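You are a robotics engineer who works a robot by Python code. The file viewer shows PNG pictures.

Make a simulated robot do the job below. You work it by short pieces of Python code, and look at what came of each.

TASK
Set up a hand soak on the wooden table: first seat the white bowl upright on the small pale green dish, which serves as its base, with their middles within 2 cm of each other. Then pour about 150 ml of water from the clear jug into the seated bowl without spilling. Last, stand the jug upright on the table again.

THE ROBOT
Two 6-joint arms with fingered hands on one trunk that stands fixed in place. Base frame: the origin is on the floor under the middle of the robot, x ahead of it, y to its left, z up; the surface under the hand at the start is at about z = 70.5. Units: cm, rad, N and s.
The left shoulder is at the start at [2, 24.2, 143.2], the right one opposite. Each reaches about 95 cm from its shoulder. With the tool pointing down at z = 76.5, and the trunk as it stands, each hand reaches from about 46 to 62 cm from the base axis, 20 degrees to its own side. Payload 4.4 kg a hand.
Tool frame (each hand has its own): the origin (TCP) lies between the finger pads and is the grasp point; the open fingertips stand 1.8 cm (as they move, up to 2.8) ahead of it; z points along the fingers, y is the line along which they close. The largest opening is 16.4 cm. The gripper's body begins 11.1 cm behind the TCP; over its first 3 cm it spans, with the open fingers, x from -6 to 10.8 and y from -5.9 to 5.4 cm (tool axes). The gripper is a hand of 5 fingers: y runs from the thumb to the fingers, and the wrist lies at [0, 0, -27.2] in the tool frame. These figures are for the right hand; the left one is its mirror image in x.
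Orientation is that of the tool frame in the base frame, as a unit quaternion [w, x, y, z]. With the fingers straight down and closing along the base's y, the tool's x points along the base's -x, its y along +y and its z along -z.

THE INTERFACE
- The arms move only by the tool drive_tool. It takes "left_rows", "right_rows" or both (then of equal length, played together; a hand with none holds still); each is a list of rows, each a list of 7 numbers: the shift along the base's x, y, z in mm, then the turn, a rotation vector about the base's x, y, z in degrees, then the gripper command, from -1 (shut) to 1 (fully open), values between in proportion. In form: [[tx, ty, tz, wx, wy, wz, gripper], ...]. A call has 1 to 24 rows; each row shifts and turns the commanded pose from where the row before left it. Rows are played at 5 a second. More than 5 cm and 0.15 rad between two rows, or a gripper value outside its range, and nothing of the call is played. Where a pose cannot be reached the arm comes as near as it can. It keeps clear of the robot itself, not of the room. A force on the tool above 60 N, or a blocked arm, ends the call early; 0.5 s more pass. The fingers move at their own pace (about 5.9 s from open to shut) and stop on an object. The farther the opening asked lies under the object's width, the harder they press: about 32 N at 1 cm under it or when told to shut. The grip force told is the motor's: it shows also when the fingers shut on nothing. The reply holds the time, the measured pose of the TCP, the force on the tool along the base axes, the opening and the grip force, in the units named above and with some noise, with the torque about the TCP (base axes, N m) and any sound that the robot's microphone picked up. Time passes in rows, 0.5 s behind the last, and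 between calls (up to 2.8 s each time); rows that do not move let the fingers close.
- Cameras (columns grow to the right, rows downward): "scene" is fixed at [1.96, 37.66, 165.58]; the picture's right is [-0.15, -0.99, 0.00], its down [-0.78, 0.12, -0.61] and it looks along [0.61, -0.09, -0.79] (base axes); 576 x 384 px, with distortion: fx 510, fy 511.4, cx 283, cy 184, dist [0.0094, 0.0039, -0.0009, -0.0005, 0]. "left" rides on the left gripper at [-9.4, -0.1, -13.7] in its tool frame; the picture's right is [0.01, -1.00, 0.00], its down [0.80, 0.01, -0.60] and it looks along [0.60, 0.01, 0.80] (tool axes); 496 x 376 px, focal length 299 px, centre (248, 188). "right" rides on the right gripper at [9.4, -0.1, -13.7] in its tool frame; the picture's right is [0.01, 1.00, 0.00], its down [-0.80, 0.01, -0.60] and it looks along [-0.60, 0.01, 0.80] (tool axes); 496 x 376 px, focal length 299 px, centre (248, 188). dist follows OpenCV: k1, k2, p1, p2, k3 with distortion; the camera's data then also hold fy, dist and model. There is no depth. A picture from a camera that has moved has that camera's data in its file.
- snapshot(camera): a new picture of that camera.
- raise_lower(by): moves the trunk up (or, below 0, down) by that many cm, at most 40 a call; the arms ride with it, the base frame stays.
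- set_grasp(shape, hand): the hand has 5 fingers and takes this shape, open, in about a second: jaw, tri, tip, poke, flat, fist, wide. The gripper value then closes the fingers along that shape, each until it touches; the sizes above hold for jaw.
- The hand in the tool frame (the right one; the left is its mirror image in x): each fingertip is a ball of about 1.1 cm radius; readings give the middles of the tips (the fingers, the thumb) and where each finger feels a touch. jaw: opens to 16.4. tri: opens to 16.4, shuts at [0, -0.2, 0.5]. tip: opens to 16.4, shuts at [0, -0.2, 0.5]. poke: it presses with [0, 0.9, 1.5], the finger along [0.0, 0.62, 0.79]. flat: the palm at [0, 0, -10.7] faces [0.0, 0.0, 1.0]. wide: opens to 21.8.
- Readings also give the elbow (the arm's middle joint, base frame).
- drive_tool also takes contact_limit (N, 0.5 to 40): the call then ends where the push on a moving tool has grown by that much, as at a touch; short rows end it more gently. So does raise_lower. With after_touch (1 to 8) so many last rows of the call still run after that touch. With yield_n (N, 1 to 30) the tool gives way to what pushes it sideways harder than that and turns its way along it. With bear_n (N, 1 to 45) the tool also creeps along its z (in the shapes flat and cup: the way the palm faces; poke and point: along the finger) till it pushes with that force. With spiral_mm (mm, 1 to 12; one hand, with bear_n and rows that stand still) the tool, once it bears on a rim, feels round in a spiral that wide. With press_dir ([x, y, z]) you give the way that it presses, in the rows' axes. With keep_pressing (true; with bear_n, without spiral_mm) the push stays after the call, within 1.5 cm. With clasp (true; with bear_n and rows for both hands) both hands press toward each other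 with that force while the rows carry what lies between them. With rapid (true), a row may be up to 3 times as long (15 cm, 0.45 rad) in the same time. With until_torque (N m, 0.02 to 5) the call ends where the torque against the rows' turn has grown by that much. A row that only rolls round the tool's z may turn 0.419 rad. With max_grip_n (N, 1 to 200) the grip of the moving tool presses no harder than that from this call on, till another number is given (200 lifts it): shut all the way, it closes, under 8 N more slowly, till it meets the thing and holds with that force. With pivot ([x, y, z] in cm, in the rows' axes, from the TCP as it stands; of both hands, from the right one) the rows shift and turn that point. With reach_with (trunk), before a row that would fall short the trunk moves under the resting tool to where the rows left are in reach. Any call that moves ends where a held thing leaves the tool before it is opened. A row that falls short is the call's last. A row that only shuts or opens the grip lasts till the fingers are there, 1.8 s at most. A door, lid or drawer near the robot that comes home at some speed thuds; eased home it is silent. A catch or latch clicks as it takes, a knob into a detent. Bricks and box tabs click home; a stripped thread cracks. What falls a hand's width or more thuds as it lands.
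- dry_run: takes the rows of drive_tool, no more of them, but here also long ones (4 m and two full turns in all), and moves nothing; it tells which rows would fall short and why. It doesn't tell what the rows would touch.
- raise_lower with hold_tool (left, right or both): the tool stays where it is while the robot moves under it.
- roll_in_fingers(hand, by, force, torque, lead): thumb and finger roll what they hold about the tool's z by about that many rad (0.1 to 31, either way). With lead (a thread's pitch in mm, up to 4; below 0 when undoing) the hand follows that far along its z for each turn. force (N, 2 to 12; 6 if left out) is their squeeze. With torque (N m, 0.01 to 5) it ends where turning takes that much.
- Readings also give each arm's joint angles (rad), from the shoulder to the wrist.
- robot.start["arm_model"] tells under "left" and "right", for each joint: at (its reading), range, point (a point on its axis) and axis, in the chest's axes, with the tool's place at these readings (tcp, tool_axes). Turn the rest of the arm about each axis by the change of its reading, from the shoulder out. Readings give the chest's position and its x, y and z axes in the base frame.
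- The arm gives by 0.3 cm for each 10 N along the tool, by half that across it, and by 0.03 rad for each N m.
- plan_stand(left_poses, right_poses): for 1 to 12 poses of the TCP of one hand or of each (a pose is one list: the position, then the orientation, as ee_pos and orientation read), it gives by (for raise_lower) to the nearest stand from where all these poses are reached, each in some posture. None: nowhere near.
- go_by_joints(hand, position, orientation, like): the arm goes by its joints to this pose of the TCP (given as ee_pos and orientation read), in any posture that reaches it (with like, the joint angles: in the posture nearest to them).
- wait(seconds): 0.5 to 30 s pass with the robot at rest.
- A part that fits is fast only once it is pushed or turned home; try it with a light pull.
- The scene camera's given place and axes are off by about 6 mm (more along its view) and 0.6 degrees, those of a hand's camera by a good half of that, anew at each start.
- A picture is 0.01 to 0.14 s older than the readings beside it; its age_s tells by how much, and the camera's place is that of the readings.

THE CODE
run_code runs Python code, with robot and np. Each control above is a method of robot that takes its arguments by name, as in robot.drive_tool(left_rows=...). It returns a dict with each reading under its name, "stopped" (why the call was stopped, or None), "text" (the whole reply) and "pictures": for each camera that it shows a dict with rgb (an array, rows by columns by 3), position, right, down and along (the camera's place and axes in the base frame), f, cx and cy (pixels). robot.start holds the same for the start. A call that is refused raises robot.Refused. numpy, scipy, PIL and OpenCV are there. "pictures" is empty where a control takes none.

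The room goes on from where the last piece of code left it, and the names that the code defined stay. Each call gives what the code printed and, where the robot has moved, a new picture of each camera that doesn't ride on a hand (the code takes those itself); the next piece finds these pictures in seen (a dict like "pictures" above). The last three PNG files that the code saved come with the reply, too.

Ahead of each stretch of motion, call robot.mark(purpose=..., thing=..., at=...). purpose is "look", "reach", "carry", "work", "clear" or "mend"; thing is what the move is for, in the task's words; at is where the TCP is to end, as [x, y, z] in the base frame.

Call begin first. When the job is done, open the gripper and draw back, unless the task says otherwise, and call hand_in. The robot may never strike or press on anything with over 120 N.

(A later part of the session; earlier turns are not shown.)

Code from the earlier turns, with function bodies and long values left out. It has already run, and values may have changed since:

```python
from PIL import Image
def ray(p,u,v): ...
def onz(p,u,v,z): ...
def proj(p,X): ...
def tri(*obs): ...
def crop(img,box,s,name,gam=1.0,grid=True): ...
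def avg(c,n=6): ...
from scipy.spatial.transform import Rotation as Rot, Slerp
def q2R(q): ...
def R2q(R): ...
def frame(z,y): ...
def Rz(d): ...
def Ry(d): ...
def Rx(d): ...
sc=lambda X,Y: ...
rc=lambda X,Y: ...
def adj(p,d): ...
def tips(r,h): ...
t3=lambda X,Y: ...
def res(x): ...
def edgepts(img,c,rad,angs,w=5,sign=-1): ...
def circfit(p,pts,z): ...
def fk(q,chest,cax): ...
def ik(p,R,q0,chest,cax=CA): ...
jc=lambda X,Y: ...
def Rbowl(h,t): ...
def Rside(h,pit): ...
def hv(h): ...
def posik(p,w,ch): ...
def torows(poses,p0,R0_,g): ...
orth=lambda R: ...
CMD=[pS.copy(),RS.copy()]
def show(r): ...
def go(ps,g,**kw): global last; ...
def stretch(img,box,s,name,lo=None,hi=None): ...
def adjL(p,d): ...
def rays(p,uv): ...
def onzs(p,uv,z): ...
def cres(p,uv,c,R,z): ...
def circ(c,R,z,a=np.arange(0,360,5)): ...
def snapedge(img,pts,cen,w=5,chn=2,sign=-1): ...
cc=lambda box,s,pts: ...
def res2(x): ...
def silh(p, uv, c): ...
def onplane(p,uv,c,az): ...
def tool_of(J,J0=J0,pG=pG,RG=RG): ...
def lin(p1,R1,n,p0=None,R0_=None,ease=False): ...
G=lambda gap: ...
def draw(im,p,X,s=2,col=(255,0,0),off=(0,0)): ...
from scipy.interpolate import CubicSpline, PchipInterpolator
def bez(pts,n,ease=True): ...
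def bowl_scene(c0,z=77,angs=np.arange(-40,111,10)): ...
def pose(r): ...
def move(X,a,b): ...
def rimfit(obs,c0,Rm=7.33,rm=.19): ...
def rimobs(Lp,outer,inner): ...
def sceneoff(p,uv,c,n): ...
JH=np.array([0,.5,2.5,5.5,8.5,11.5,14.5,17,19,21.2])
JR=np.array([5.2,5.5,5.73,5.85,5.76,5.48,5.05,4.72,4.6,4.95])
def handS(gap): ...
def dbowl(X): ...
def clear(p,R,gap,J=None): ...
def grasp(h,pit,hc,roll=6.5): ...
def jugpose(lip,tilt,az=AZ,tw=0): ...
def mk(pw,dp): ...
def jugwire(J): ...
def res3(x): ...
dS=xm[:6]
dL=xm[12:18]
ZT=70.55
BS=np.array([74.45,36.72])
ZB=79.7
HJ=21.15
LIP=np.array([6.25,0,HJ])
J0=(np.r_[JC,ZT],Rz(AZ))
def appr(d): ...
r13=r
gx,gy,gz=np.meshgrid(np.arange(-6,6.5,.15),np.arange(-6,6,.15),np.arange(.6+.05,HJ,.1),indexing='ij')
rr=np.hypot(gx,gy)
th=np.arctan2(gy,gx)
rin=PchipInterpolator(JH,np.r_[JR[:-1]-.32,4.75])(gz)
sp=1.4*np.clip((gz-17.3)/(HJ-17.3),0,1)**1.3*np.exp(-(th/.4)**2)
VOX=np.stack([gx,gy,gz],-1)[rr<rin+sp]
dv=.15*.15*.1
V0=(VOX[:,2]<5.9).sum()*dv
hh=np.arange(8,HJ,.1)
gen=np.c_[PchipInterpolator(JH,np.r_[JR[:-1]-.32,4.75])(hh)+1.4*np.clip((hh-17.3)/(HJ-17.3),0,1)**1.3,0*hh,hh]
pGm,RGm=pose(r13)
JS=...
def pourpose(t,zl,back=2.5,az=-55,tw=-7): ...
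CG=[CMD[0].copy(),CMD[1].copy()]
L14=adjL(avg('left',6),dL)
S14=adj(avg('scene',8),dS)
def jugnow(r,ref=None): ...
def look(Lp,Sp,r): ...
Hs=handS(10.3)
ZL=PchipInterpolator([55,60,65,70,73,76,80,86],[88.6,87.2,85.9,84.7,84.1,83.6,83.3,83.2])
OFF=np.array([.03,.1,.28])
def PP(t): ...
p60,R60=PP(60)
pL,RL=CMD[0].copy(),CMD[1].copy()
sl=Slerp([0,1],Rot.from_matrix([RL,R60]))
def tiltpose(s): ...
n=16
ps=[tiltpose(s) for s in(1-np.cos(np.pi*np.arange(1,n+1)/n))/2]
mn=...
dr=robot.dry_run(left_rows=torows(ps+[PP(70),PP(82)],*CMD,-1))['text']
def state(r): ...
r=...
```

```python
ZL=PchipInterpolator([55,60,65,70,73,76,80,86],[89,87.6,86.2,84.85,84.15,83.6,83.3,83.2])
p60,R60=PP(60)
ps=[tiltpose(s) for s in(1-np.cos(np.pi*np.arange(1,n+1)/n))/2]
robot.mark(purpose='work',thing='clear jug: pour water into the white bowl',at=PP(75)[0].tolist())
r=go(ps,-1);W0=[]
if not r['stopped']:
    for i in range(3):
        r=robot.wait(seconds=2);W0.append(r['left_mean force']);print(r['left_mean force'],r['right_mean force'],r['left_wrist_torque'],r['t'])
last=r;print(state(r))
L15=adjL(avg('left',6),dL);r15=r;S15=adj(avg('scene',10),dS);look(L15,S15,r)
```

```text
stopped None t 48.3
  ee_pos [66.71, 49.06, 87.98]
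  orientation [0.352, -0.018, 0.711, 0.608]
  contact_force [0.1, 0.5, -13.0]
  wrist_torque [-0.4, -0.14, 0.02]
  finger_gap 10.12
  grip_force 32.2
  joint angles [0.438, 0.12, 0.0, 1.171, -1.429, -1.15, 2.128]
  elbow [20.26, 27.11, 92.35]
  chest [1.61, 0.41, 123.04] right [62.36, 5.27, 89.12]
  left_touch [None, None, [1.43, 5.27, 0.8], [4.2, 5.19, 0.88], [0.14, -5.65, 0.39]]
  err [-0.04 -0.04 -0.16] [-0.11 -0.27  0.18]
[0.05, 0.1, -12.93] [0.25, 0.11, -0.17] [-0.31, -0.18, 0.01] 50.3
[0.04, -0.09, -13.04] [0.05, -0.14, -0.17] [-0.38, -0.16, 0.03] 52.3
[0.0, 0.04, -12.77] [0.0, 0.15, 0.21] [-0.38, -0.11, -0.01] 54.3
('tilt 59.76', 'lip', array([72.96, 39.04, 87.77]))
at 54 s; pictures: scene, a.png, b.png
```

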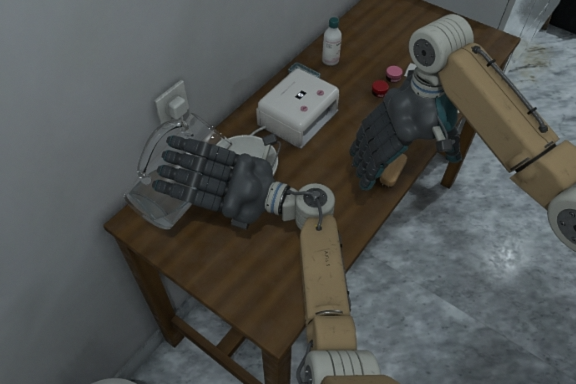

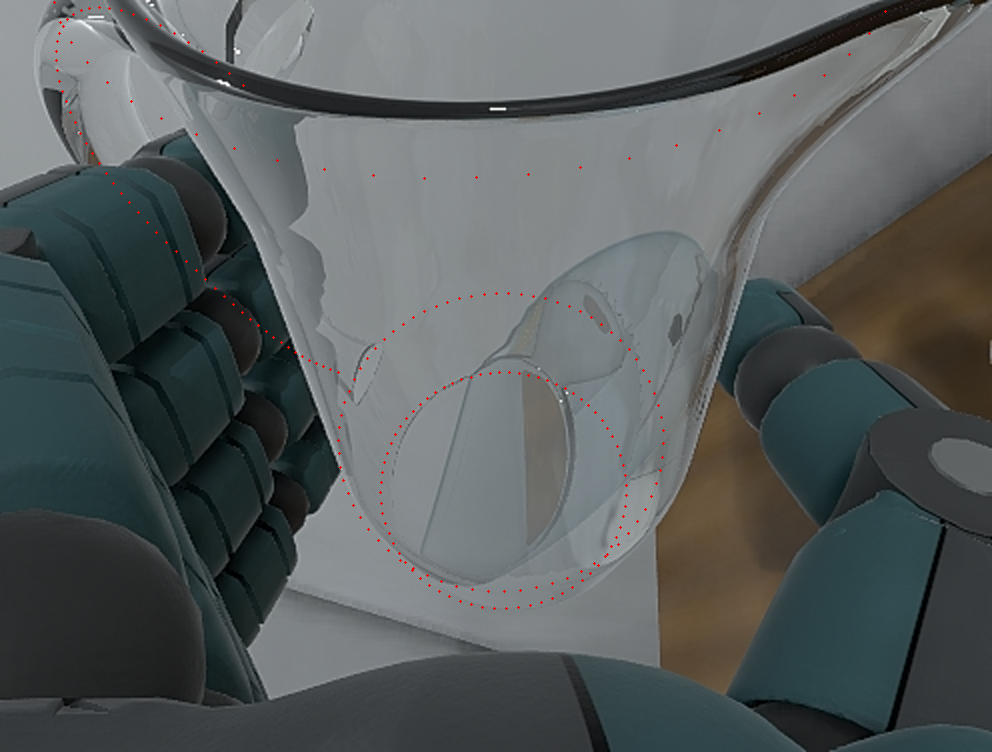

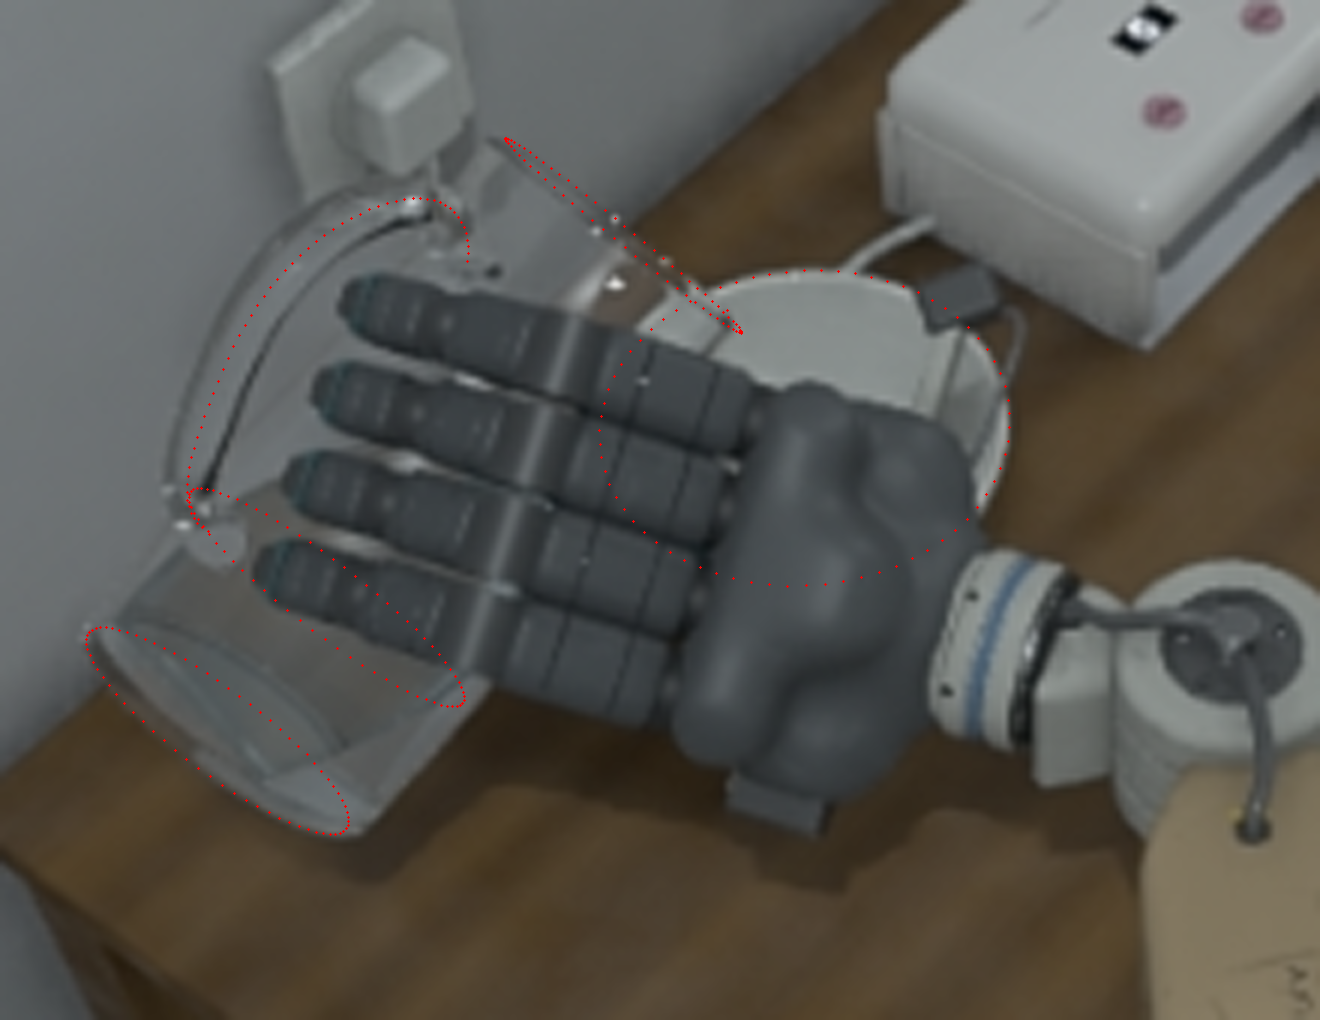

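```python
T=60.;W00=-np.mean([w[2] for w in W0]);LOG=[]
def tip(t,n,hold=8):
    global T
    ts=T+(t-T)*(1-np.cos(np.pi*np.arange(1,n+1)/n))/2
    ps=[PP(a) for a in ts];ps+=[ps[-1]]*hold
    r=robot.drive_tool(left_rows=torows(ps,*CMD,-1));globals()['last']=r
    if r['stopped']: show(r);CMD[:]=pose(r);return r
    CMD[:]=ps[-1];T=t;m=r.get('left_mean force')
    print('t',r['t'],'cmd',t,state(r),m,'poured',None if m is None else round((W00+m[2])*102),r['left_contact_force'],r['left_wrist_torque'],{k:v for k,v in r.items() if 'sound' in k or 'hear' in k})
    return r
def peek():
    global Lk,Sk
    Lk=adjL(avg('left',6),dL);Sk=adj(avg('scene',10),dS)
    crop(Lk['rgb'],(0,0,496,376),2,'a.png',0.8,False);crop(Sk['rgb'],(130,100,310,240),6,'b.png',0.8,False)
r=tip(70,7);peek()
```

```text
t 57.3 cmd 70 ('tilt 69.60', 'lip', array([72.88, 38.94, 85.05])) [-0.2, 0.09, -13.09] poured -18 [0.1, -0.4, -12.5] [-0.38, -0.17, -0.01] {}
at 57 s; pictures: scene, a.png, b.png
```

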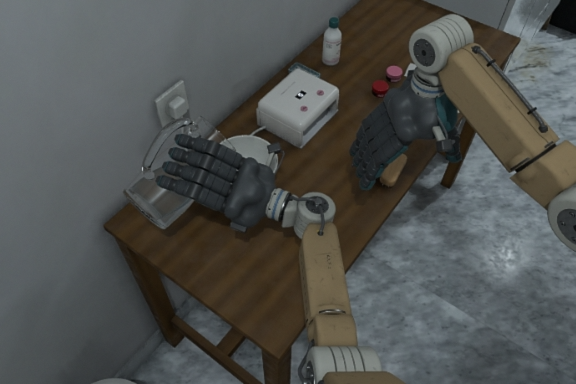

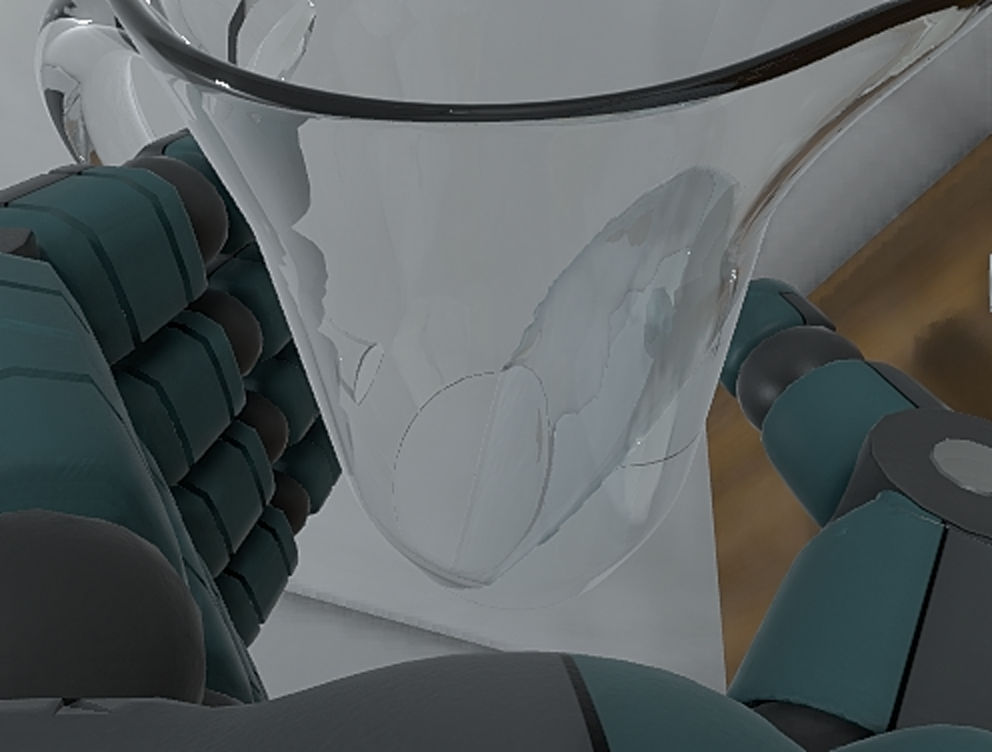

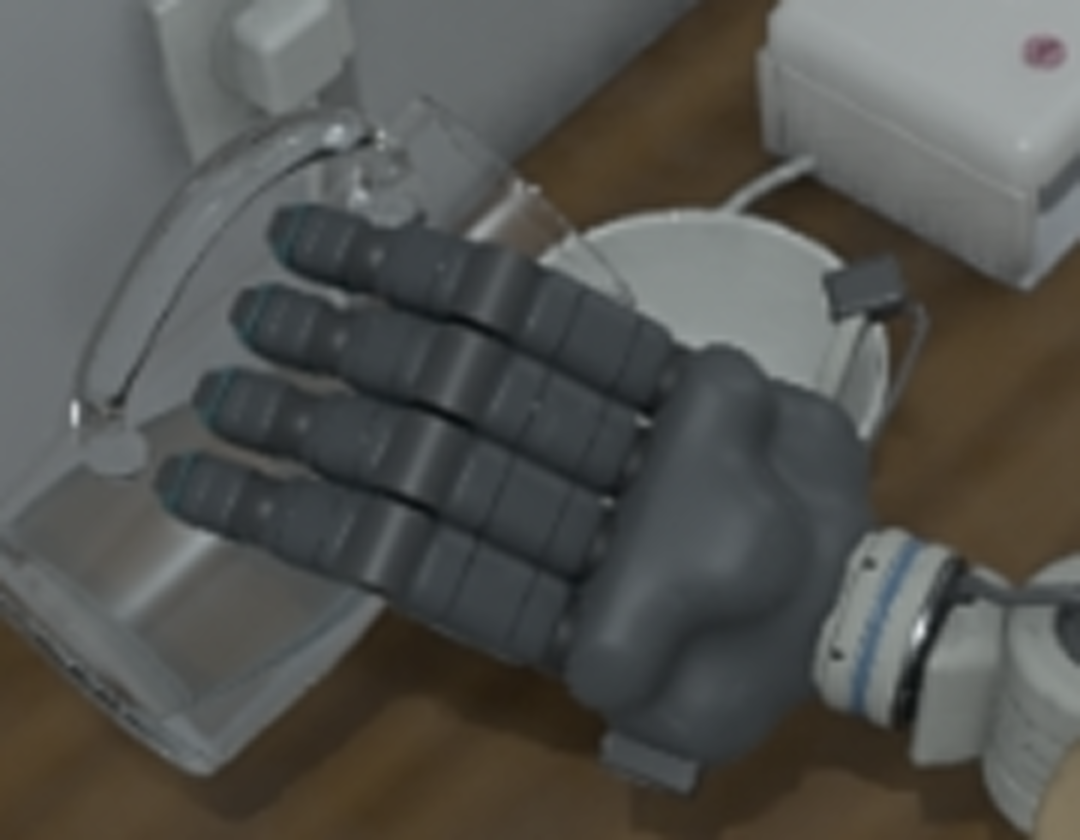

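```python
W00=(12.913*6+13.09*1.4)/7.4;print(W00)
r=tip(73.5,4);peek()
```

```text
12.946486486486487
t 59.8 cmd 73.5 ('tilt 73.24', 'lip', array([72.91, 38.82, 84.2 ])) [-0.08, -0.09, -13.0] poured -5 [-0.2, -0.7, -13.5] [-0.39, -0.13, -0.01] {}
at 71 s; pictures: scene, a.png, b.png
```

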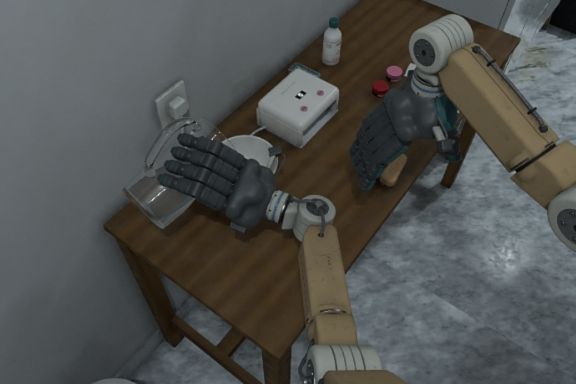

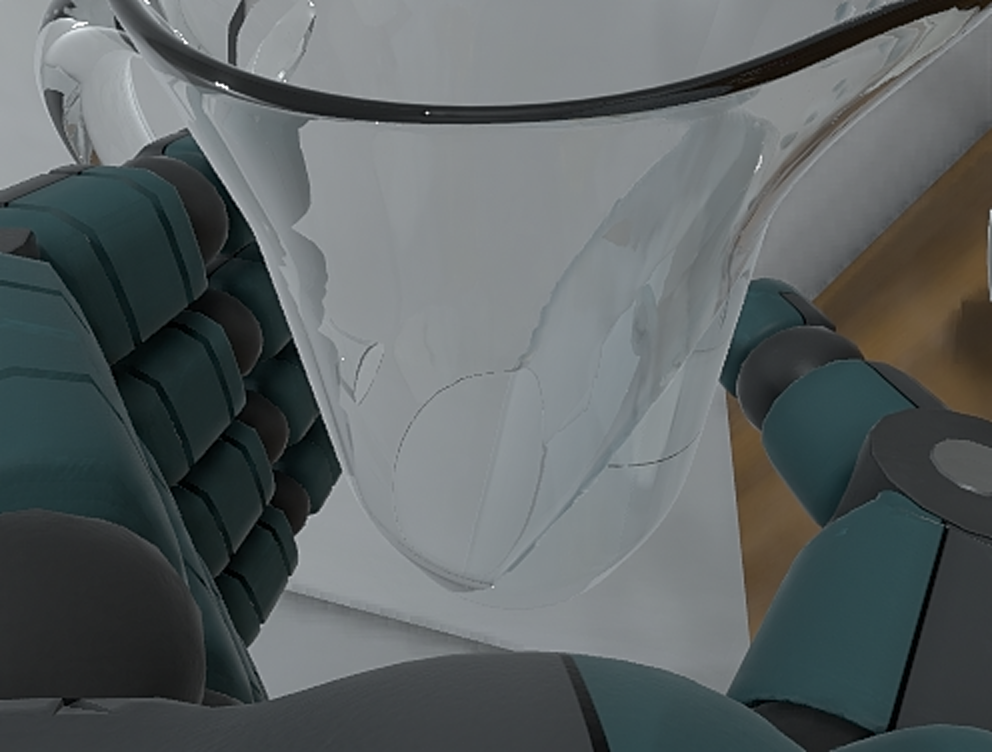

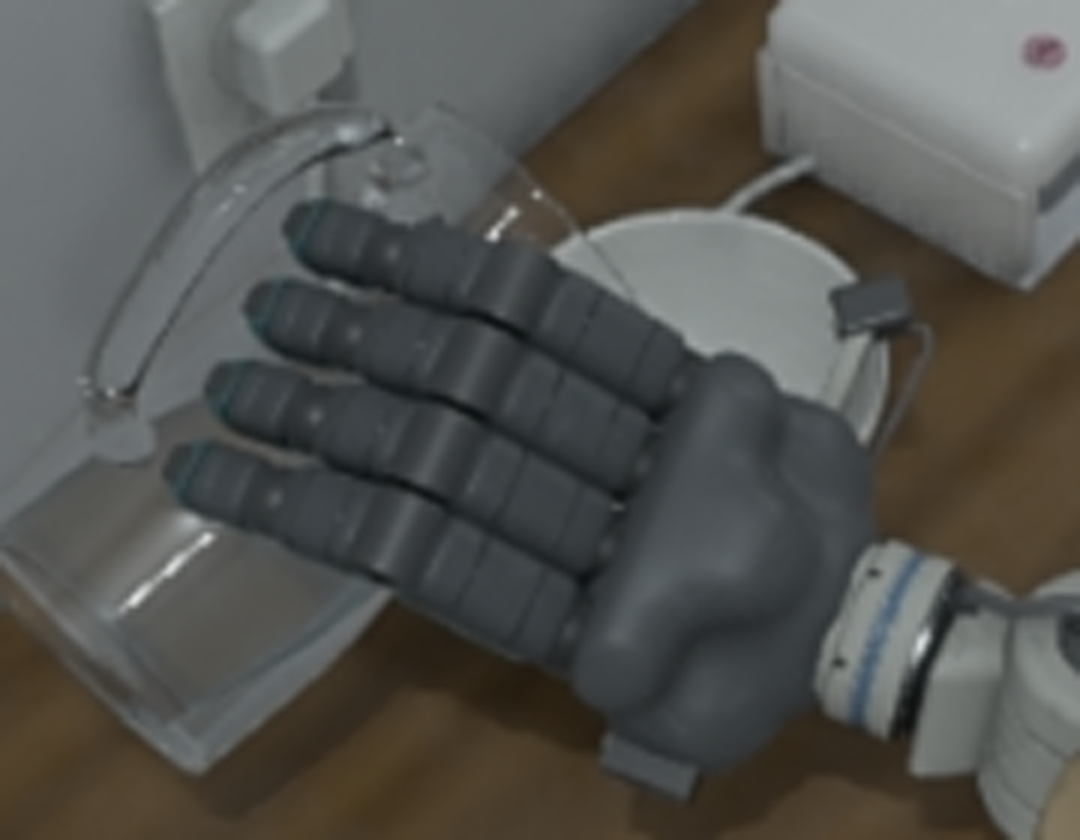

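```python
W00=(W00*7.4+13.0*1.4)/8.8;print(W00)
def weigh(s):
    r=robot.wait(seconds=s);globals()['last']=r;m=r['left_mean force'];v=(W00+m[2])*102;print(r['t'],m,'poured',round(v),r['left_wrist_torque'],state(r)[0]);return v
r=tip(77.5,5,6)
a=robot.snapshot(camera='left')['pictures']['left'];b=robot.snapshot(camera='scene')['pictures']['scene']
for i in range(3): weigh(2)
crop(a['rgb'],(0,0,496,376),2,'a.png',0.8,False);crop(b['rgb'],(130,100,310,240),6,'b.png',0.8,False)
a=robot.snapshot(camera='left')['pictures']['left'];crop(a['rgb'],(0,0,496,376),2,'c.png',0.8,False);
```

```text
12.955
t 76.3 cmd 77.5 ('tilt 77.11', 'lip', array([73.03, 39.06, 83.7 ])) [0.08, -0.18, -12.61] poured 35 [0.7, 0.6, -12.7] [-0.38, -0.14, 0.02] {}
80.1 [0.11, -0.1, -12.2] poured 77 [-0.34, -0.15, -0.02] tilt 77.11
82.5 [-0.07, -0.17, -11.96] poured 101 [-0.32, -0.16, -0.01] tilt 77.11
84.9 [-0.11, -0.15, -11.88] poured 110 [-0.36, -0.15, 0.0] tilt 77.11
at 87 s; pictures: scene, a.png, b.png, c.png
```

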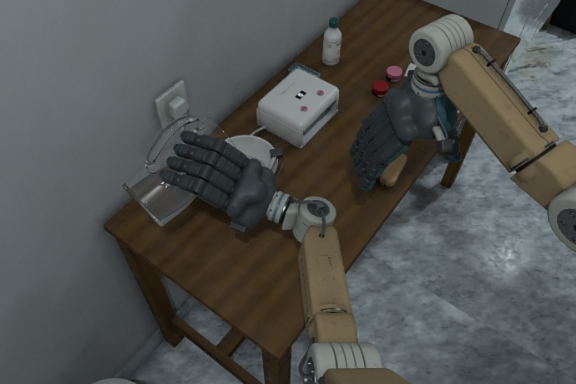

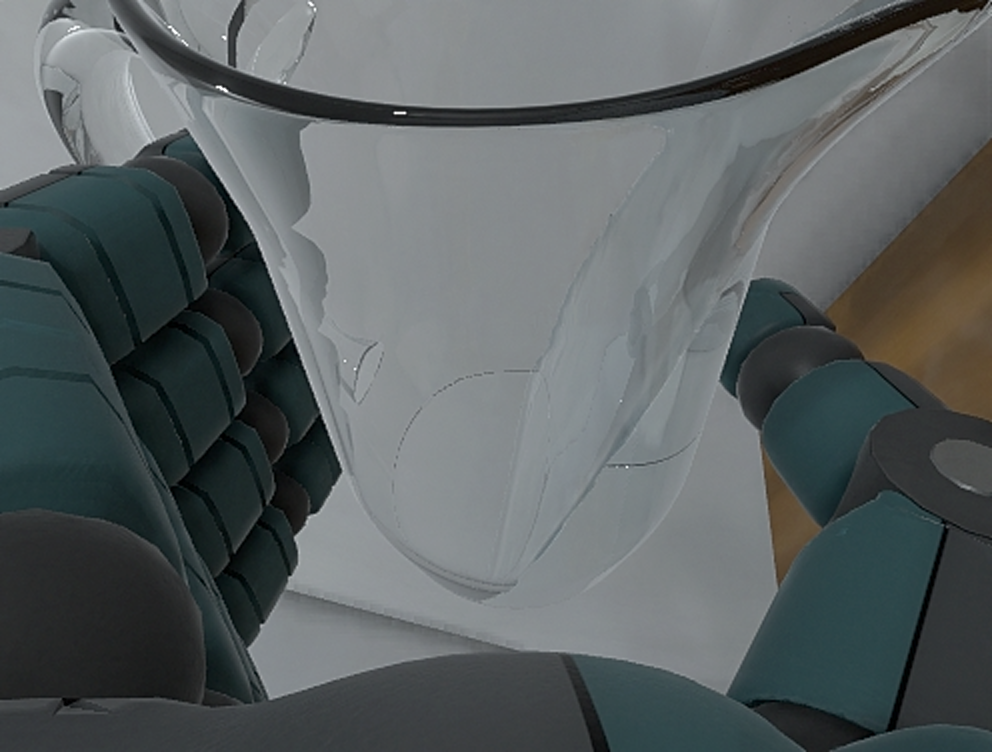

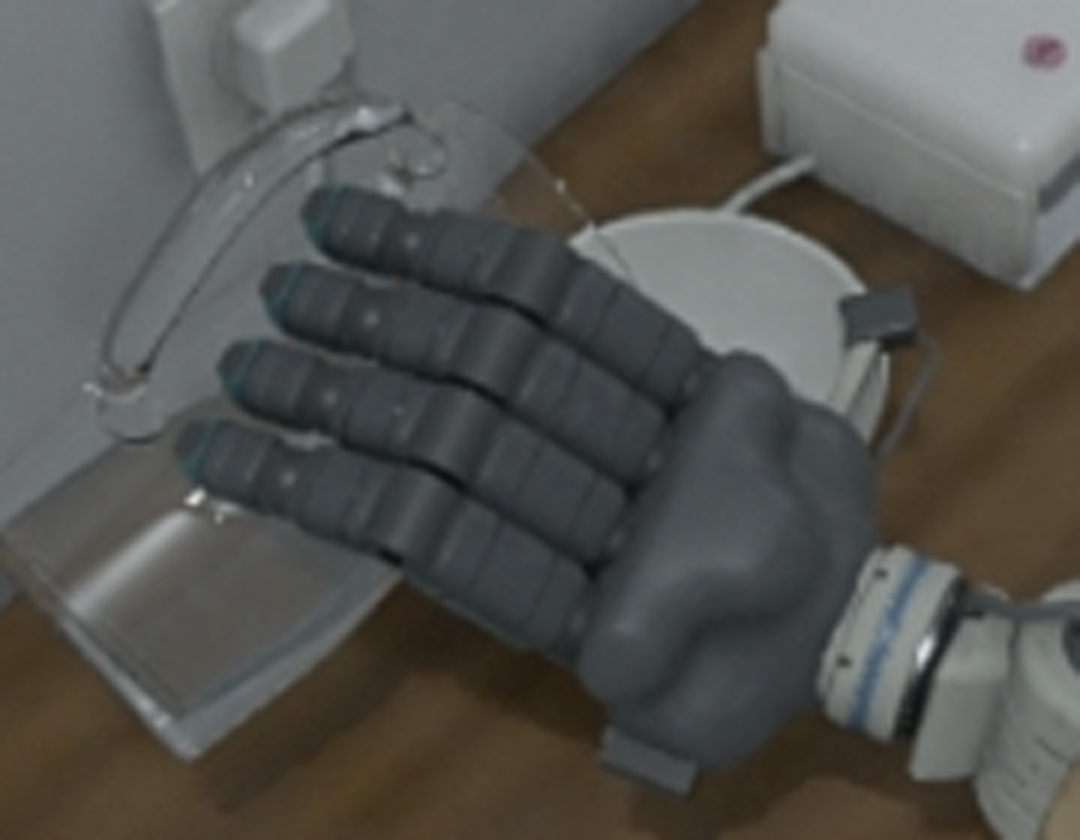

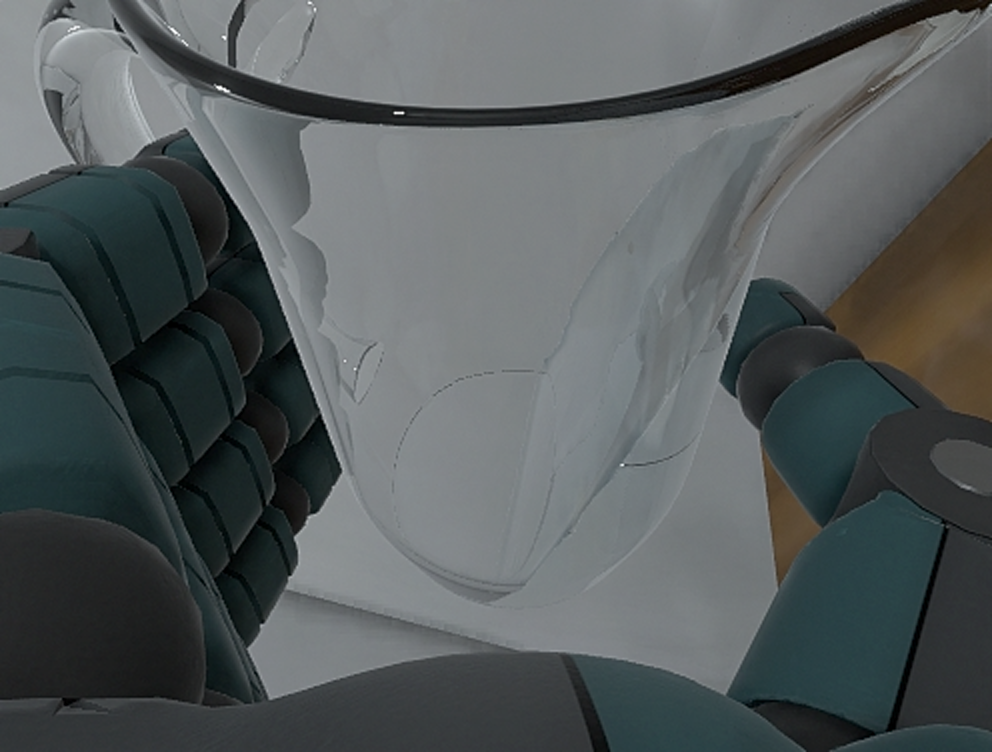

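```python
v=weigh(4)
est=.65*v+.35*118;dt=float(np.clip((151-est)/27,0,1.8));print(est,dt)
if dt>.2:
    r=tip(T+dt,2,8)
    vs=[weigh(2),weigh(4)]
a=robot.snapshot(camera='left')['pictures']['left'];crop(a['rgb'],(0,0,496,376),2,'c.png',0.8,False);
```

```text
94.2 [0.01, 0.05, -11.97] poured 100 [-0.34, -0.12, 0.0] tilt 77.11
106.60549999999996 1.644240740740742
t 96.8 cmd 79.14424074074074 ('tilt 78.89', 'lip', array([72.96, 39.06, 83.54])) [0.05, -0.1, -11.81] poured 117 [0.9, 0.4, -11.6] [-0.34, -0.13, -0.01] {}
99.2 [0.04, -0.01, -11.62] poured 136 [-0.29, -0.1, 0.03] tilt 78.89
103.7 [-0.12, -0.01, -11.48] poured 150 [-0.32, -0.08, -0.03] tilt 79.03
at 105 s; pictures: scene, c.png
```

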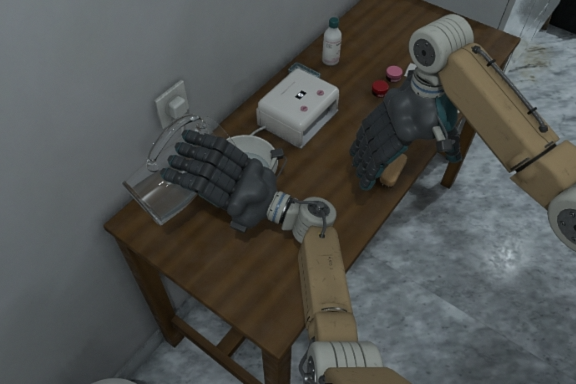

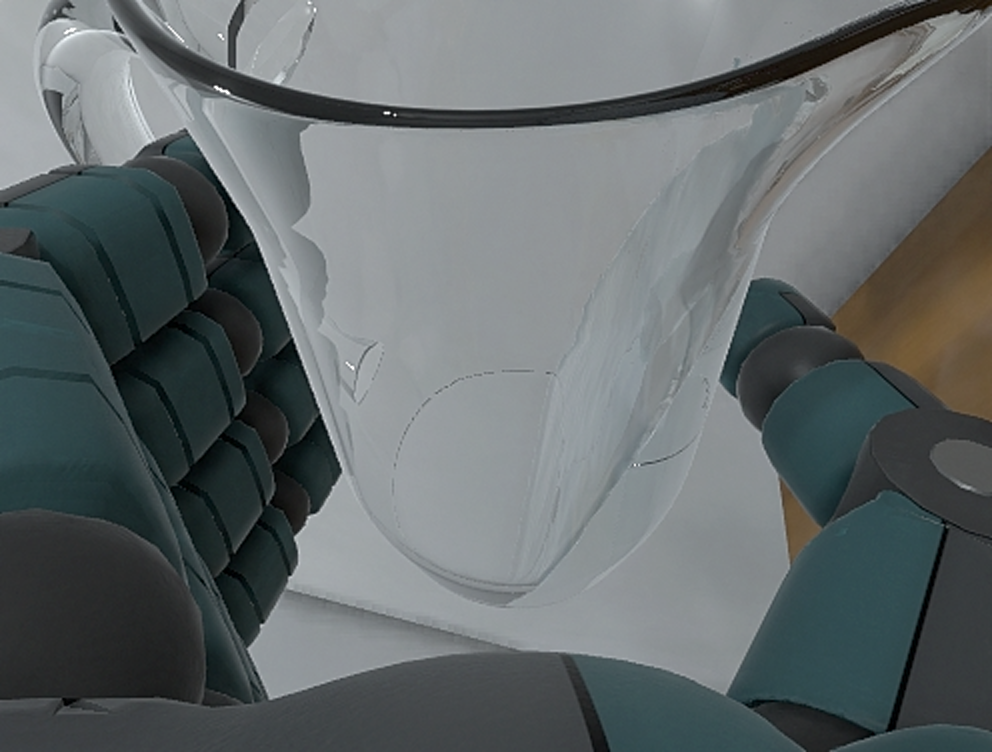

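```python
r=tip(60,9,0)
v=weigh(4)
a=robot.snapshot(camera='left')['pictures']['left'];crop(a['rgb'],(0,0,496,376),2,'c.png',0.8,False)
b=robot.snapshot(camera='scene')['pictures']['scene'];crop(b['rgb'],(130,100,310,240),6,'b.png',0.8,False);
```

```text
t 110.2 cmd 60 ('tilt 59.82', 'lip', array([72.93, 39.04, 87.84])) None poured None [0.0, -0.4, -12.1] [-0.31, -0.13, -0.03] {}
114.3 [0.08, -0.06, -11.36] poured 163 [-0.32, -0.14, 0.0] tilt 60.04
at 114 s; pictures: scene, c.png, b.png
```

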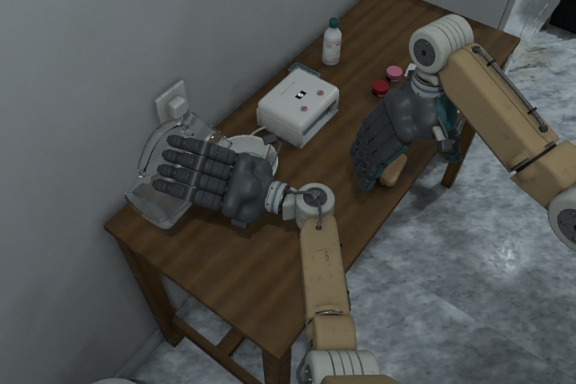

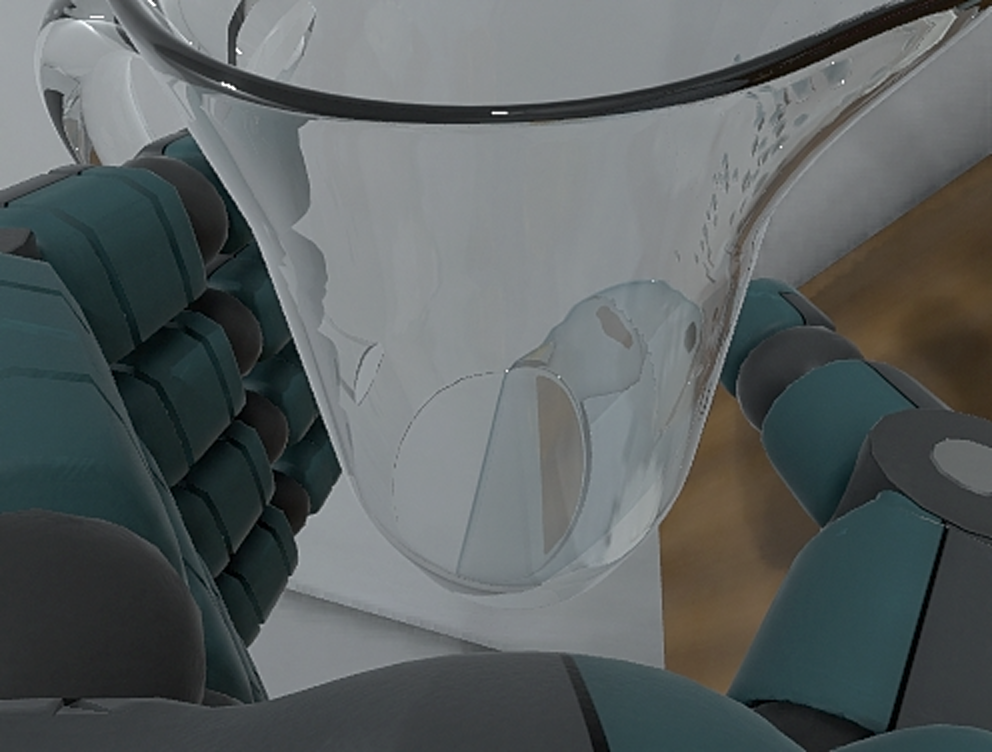

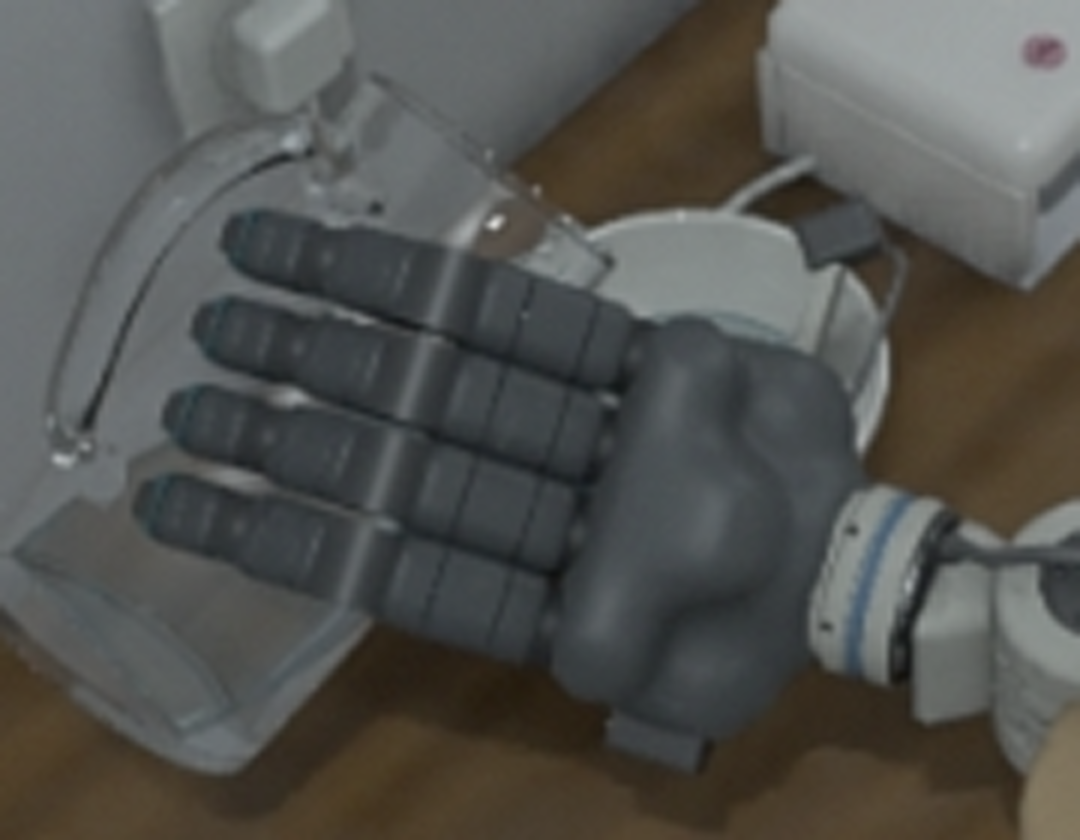

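```python
n=18;ps=[]
for i in range(1,n+1):
    u=i/n;s=(1+np.cos(np.pi*min(1,u/.88)))/2;p,R=tiltpose(s)
    w=np.clip((u-.5)/.5,0,1);p=p-[0,0,2.7*(1-np.cos(np.pi*w))/2];ps.append((p,R))
mn=9
for p,R in ps[:-4]:
    D=R@RGm.T;J=(p-OFF+D@(J0[0]-pGm),D@J0[1]);X=JS@J[1].T+J[0];c=clear(p-OFF,R,10.3,J)[2:];mn=min(mn,c.min(),dbowl(X).min(),X[:,2].min()-ZT)
print(mn,ps[-1][0],CG[0])
robot.mark(purpose='carry',thing='clear jug',at=CG[0].tolist())
if mn>.9:
    r=go(ps,-1)
    if not r['stopped']:
        p0=CMD[0].copy()
        r=go([(p0-[0,0,z],CG[1]) for z in np.cumsum([.25,.2,.15,.15,.12,.12,.12,.12])],-1,contact_limit=10)
    Lk=adjL(avg('left',3),dL);Sk=adj(avg('scene',3),dS);look(Lk,Sk,r)
```

```text
1.2454161316168977 [68.39 51.41 82.72] [68.39 51.41 81.82]
stopped None t 118.3
  ee_pos [68.4, 51.22, 82.62]
  orientation [0.466, -0.427, 0.72, 0.287]
  contact_force [0.0, -0.3, -11.9]
  wrist_torque [-0.05, -0.02, 0.0]
  finger_gap 10.1
  grip_force 32.3
  joint angles [0.517, 0.227, 0.0, 1.18, -0.862, -1.222, 2.869]
  elbow [23.02, 30.41, 94.37]
  chest [1.76, 0.53, 123.15] right [62.36, 5.27, 89.11]
  left_touch [None, [-1.29, 4.92, 0.65], [1.41, 5.25, 0.79], [4.21, 5.28, 0.8], [0.12, -5.76, 0.39]]
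  err [ 0.01 -0.19 -0.1 ] [-0.15  0.03  0.32]
stopped None t 120.1
  ee_pos [68.3, 51.22, 81.63]
  orientation [0.467, -0.425, 0.72, 0.287]
  contact_force [-0.6, -1.6, -5.2]
  wrist_torque [-0.04, 0.14, 0.06]
  finger_gap 10.1
  grip_force 32.3
  joint angles [0.52, 0.222, 0.0, 1.141, -0.88, -1.203, 2.897]
  elbow [23.08, 29.88, 94.44]
  chest [1.54, 0.33, 123.02] right [62.32, 5.23, 89.14]
  left_touch [None, None, [1.4, 5.3, 0.78], [4.17, 5.23, 0.91], [0.16, -5.72, 0.42]]
  err [-0.09 -0.19  0.14] [0.01 0.02 0.12]
at 120 s; pictures: scene, a.png, b.png
```

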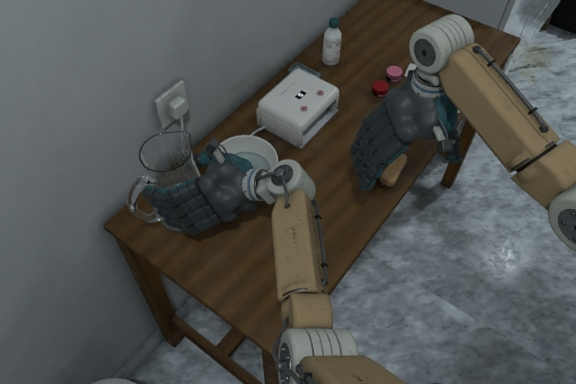

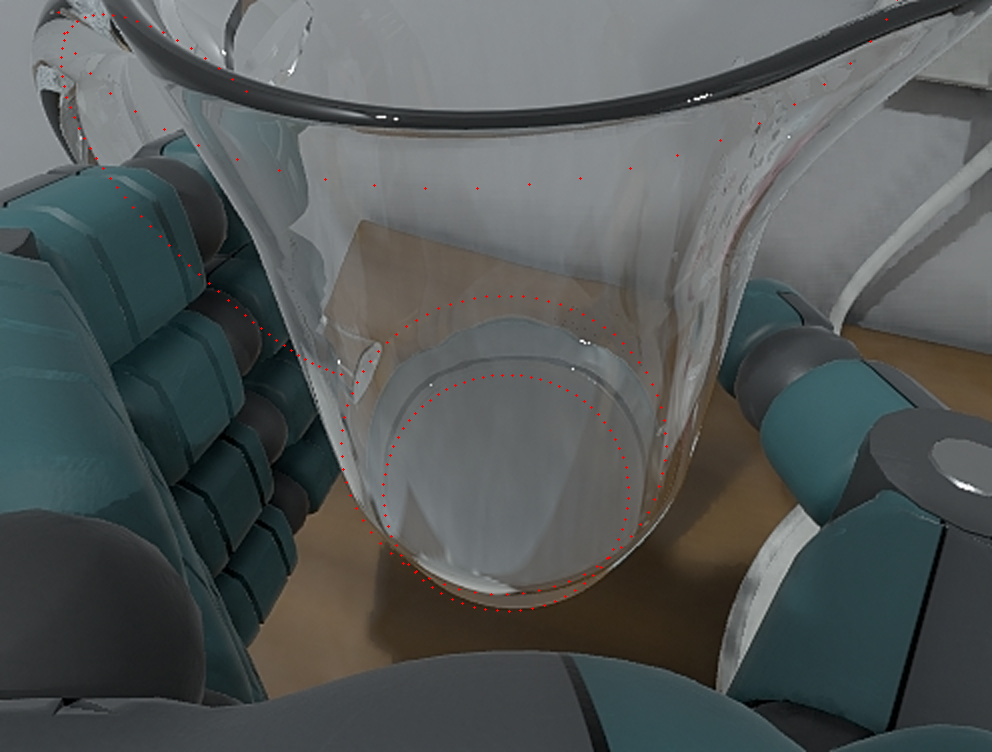

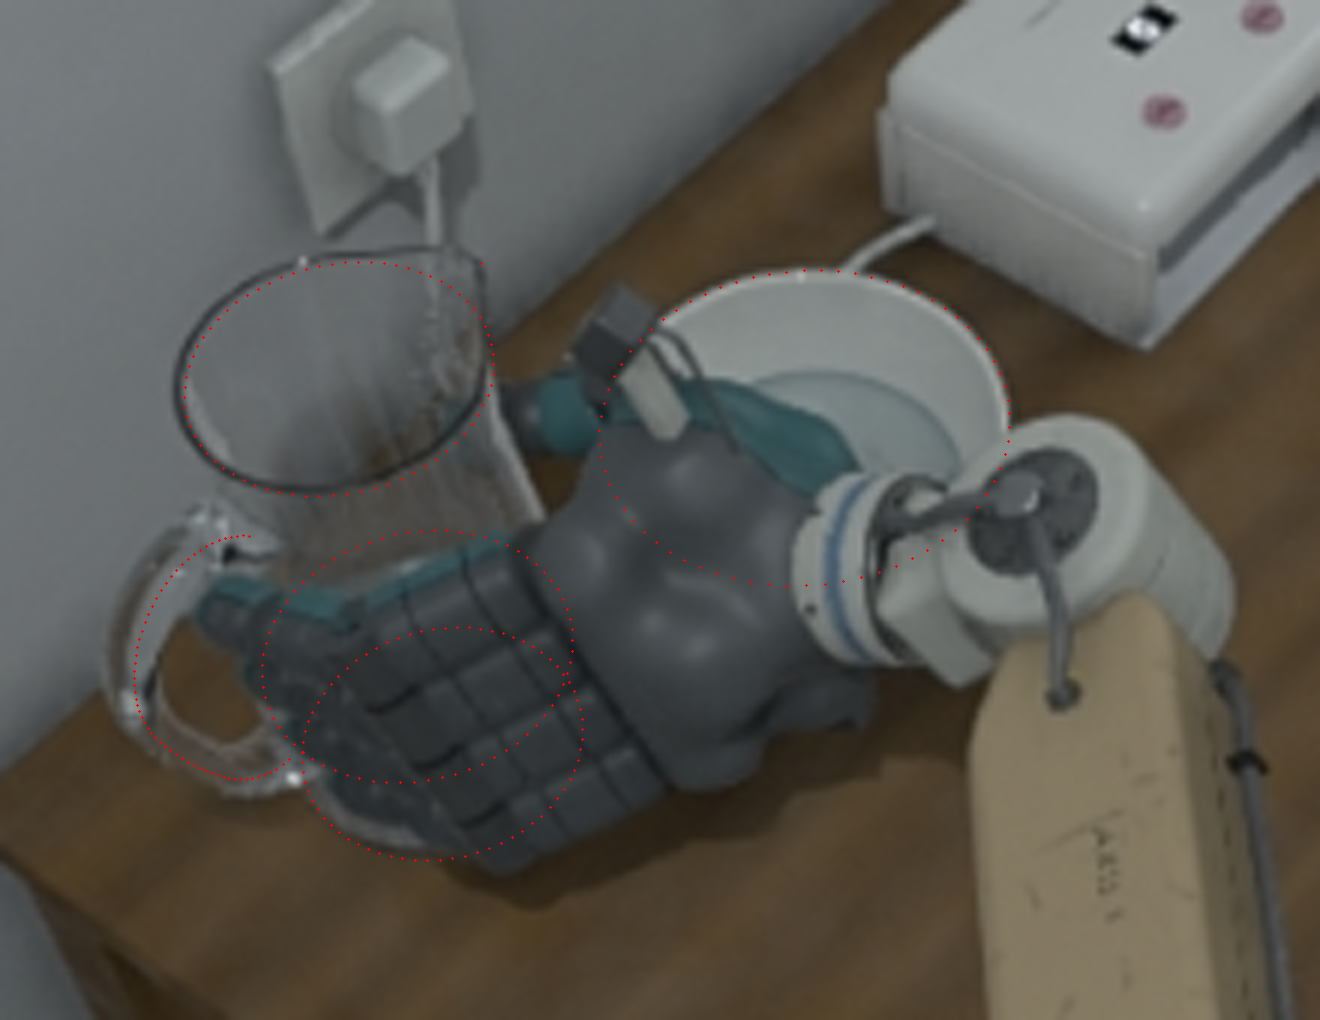

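```python
Rend=Rside(36,24)@Rz(1);pend=np.array([54.5,39.5,91.])
back=[appr(d) for d in[.9,2,3.4,5,7,9.2,11.5]]
back+=lin(pend,Rend,5,back[-1][0],back[-1][1],ease=True)
gp=[13.2]*4+[13.8,14.4,15,15.6,16.2,16.4,16.4,16.4]
print(np.array([clear(p,R,g) for (p,R),g in zip(back,gp)]))
robot.mark(purpose='clear',thing='clear jug',at=pend.tolist())
r=go([(CMD[0]+[0,0,.07*min(i,3)],CG[1]) for i in range(1,7)],G(13.2))
if not r['stopped'] and r['left_finger_gap']>12.7 and not any(r.get('left_touch') or []):
    r=go(back,[min(1,G(g)) for g in gp])
LF=adjL(avg('left',6),dL);SF=adj(avg('scene',10),dS)
crop(LF['rgb'],(0,0,496,376),3,'a.png',0.8,False);crop(SF['rgb'],(110,110,310,260),6,'b.png',0.8,False);
```

```text
[[ 0.9   0.5   1.68  6.27  6.66]
 [ 1.09  0.89  1.79  6.73  6.02]
 [ 1.5   1.29  1.91  7.33  5.86]
 [ 1.97  1.8   2.43  8.01  6.35]
 [ 2.98  2.83  3.48  8.87  7.89]
 [ 4.35  4.22  4.36  9.81 10.27]
 [ 5.81  5.98  5.17 10.79 12.64]
 [ 7.47  8.4   6.8  12.19 13.15]
 [ 9.19 10.46  8.54 13.37 13.69]
 [10.56 12.1  10.15 14.3  13.32]
 [11.51 13.24 11.36 14.94 12.62]
 [11.95 13.75 11.92 15.23 12.29]]
stopped None t 124.0
  ee_pos [68.26, 51.42, 81.53]
  orientation [0.466, -0.426, 0.721, 0.287]
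  contact_force [-1.3, 0.2, -0.1]
  wrist_torque [-0.01, 0.01, 0.0]
  finger_gap 13.3
  grip_force 0.1
  joint angles [0.522, 0.225, 0.0, 1.136, -0.874, -1.199, 2.899]
  elbow [23.52, 29.92, 94.41]
  chest [1.59, 0.43, 123.1] right [62.31, 5.25, 89.13]
  left_mean force [0.05, 0.22, -0.02]
  right_mean force [0.0, -0.08, 0.19]
  err [-0.13  0.01 -0.17] [-0.13  0.12  0.18]
stopped None t 127.6
  ee_pos [54.38, 39.43, 90.75]
  orientation [0.515, -0.253, 0.801, 0.172]
  contact_force [-0.3, 1.1, -0.2]
  wrist_torque [0.02, -0.01, 0.0]
  finger_gap 16.41
  grip_force 0.0
  joint angles [-0.01, 0.009, 0.0, 2.162, -0.627, -1.148, 2.14]
  elbow [4.69, 24.43, 88.03]
  chest [1.38, 0.24, 123.04] right [62.11, 5.12, 89.06]
  err [-0.12 -0.07 -0.25] [-0.19  0.17  0.02]
at 128 s; pictures: scene, a.png, b.png
```

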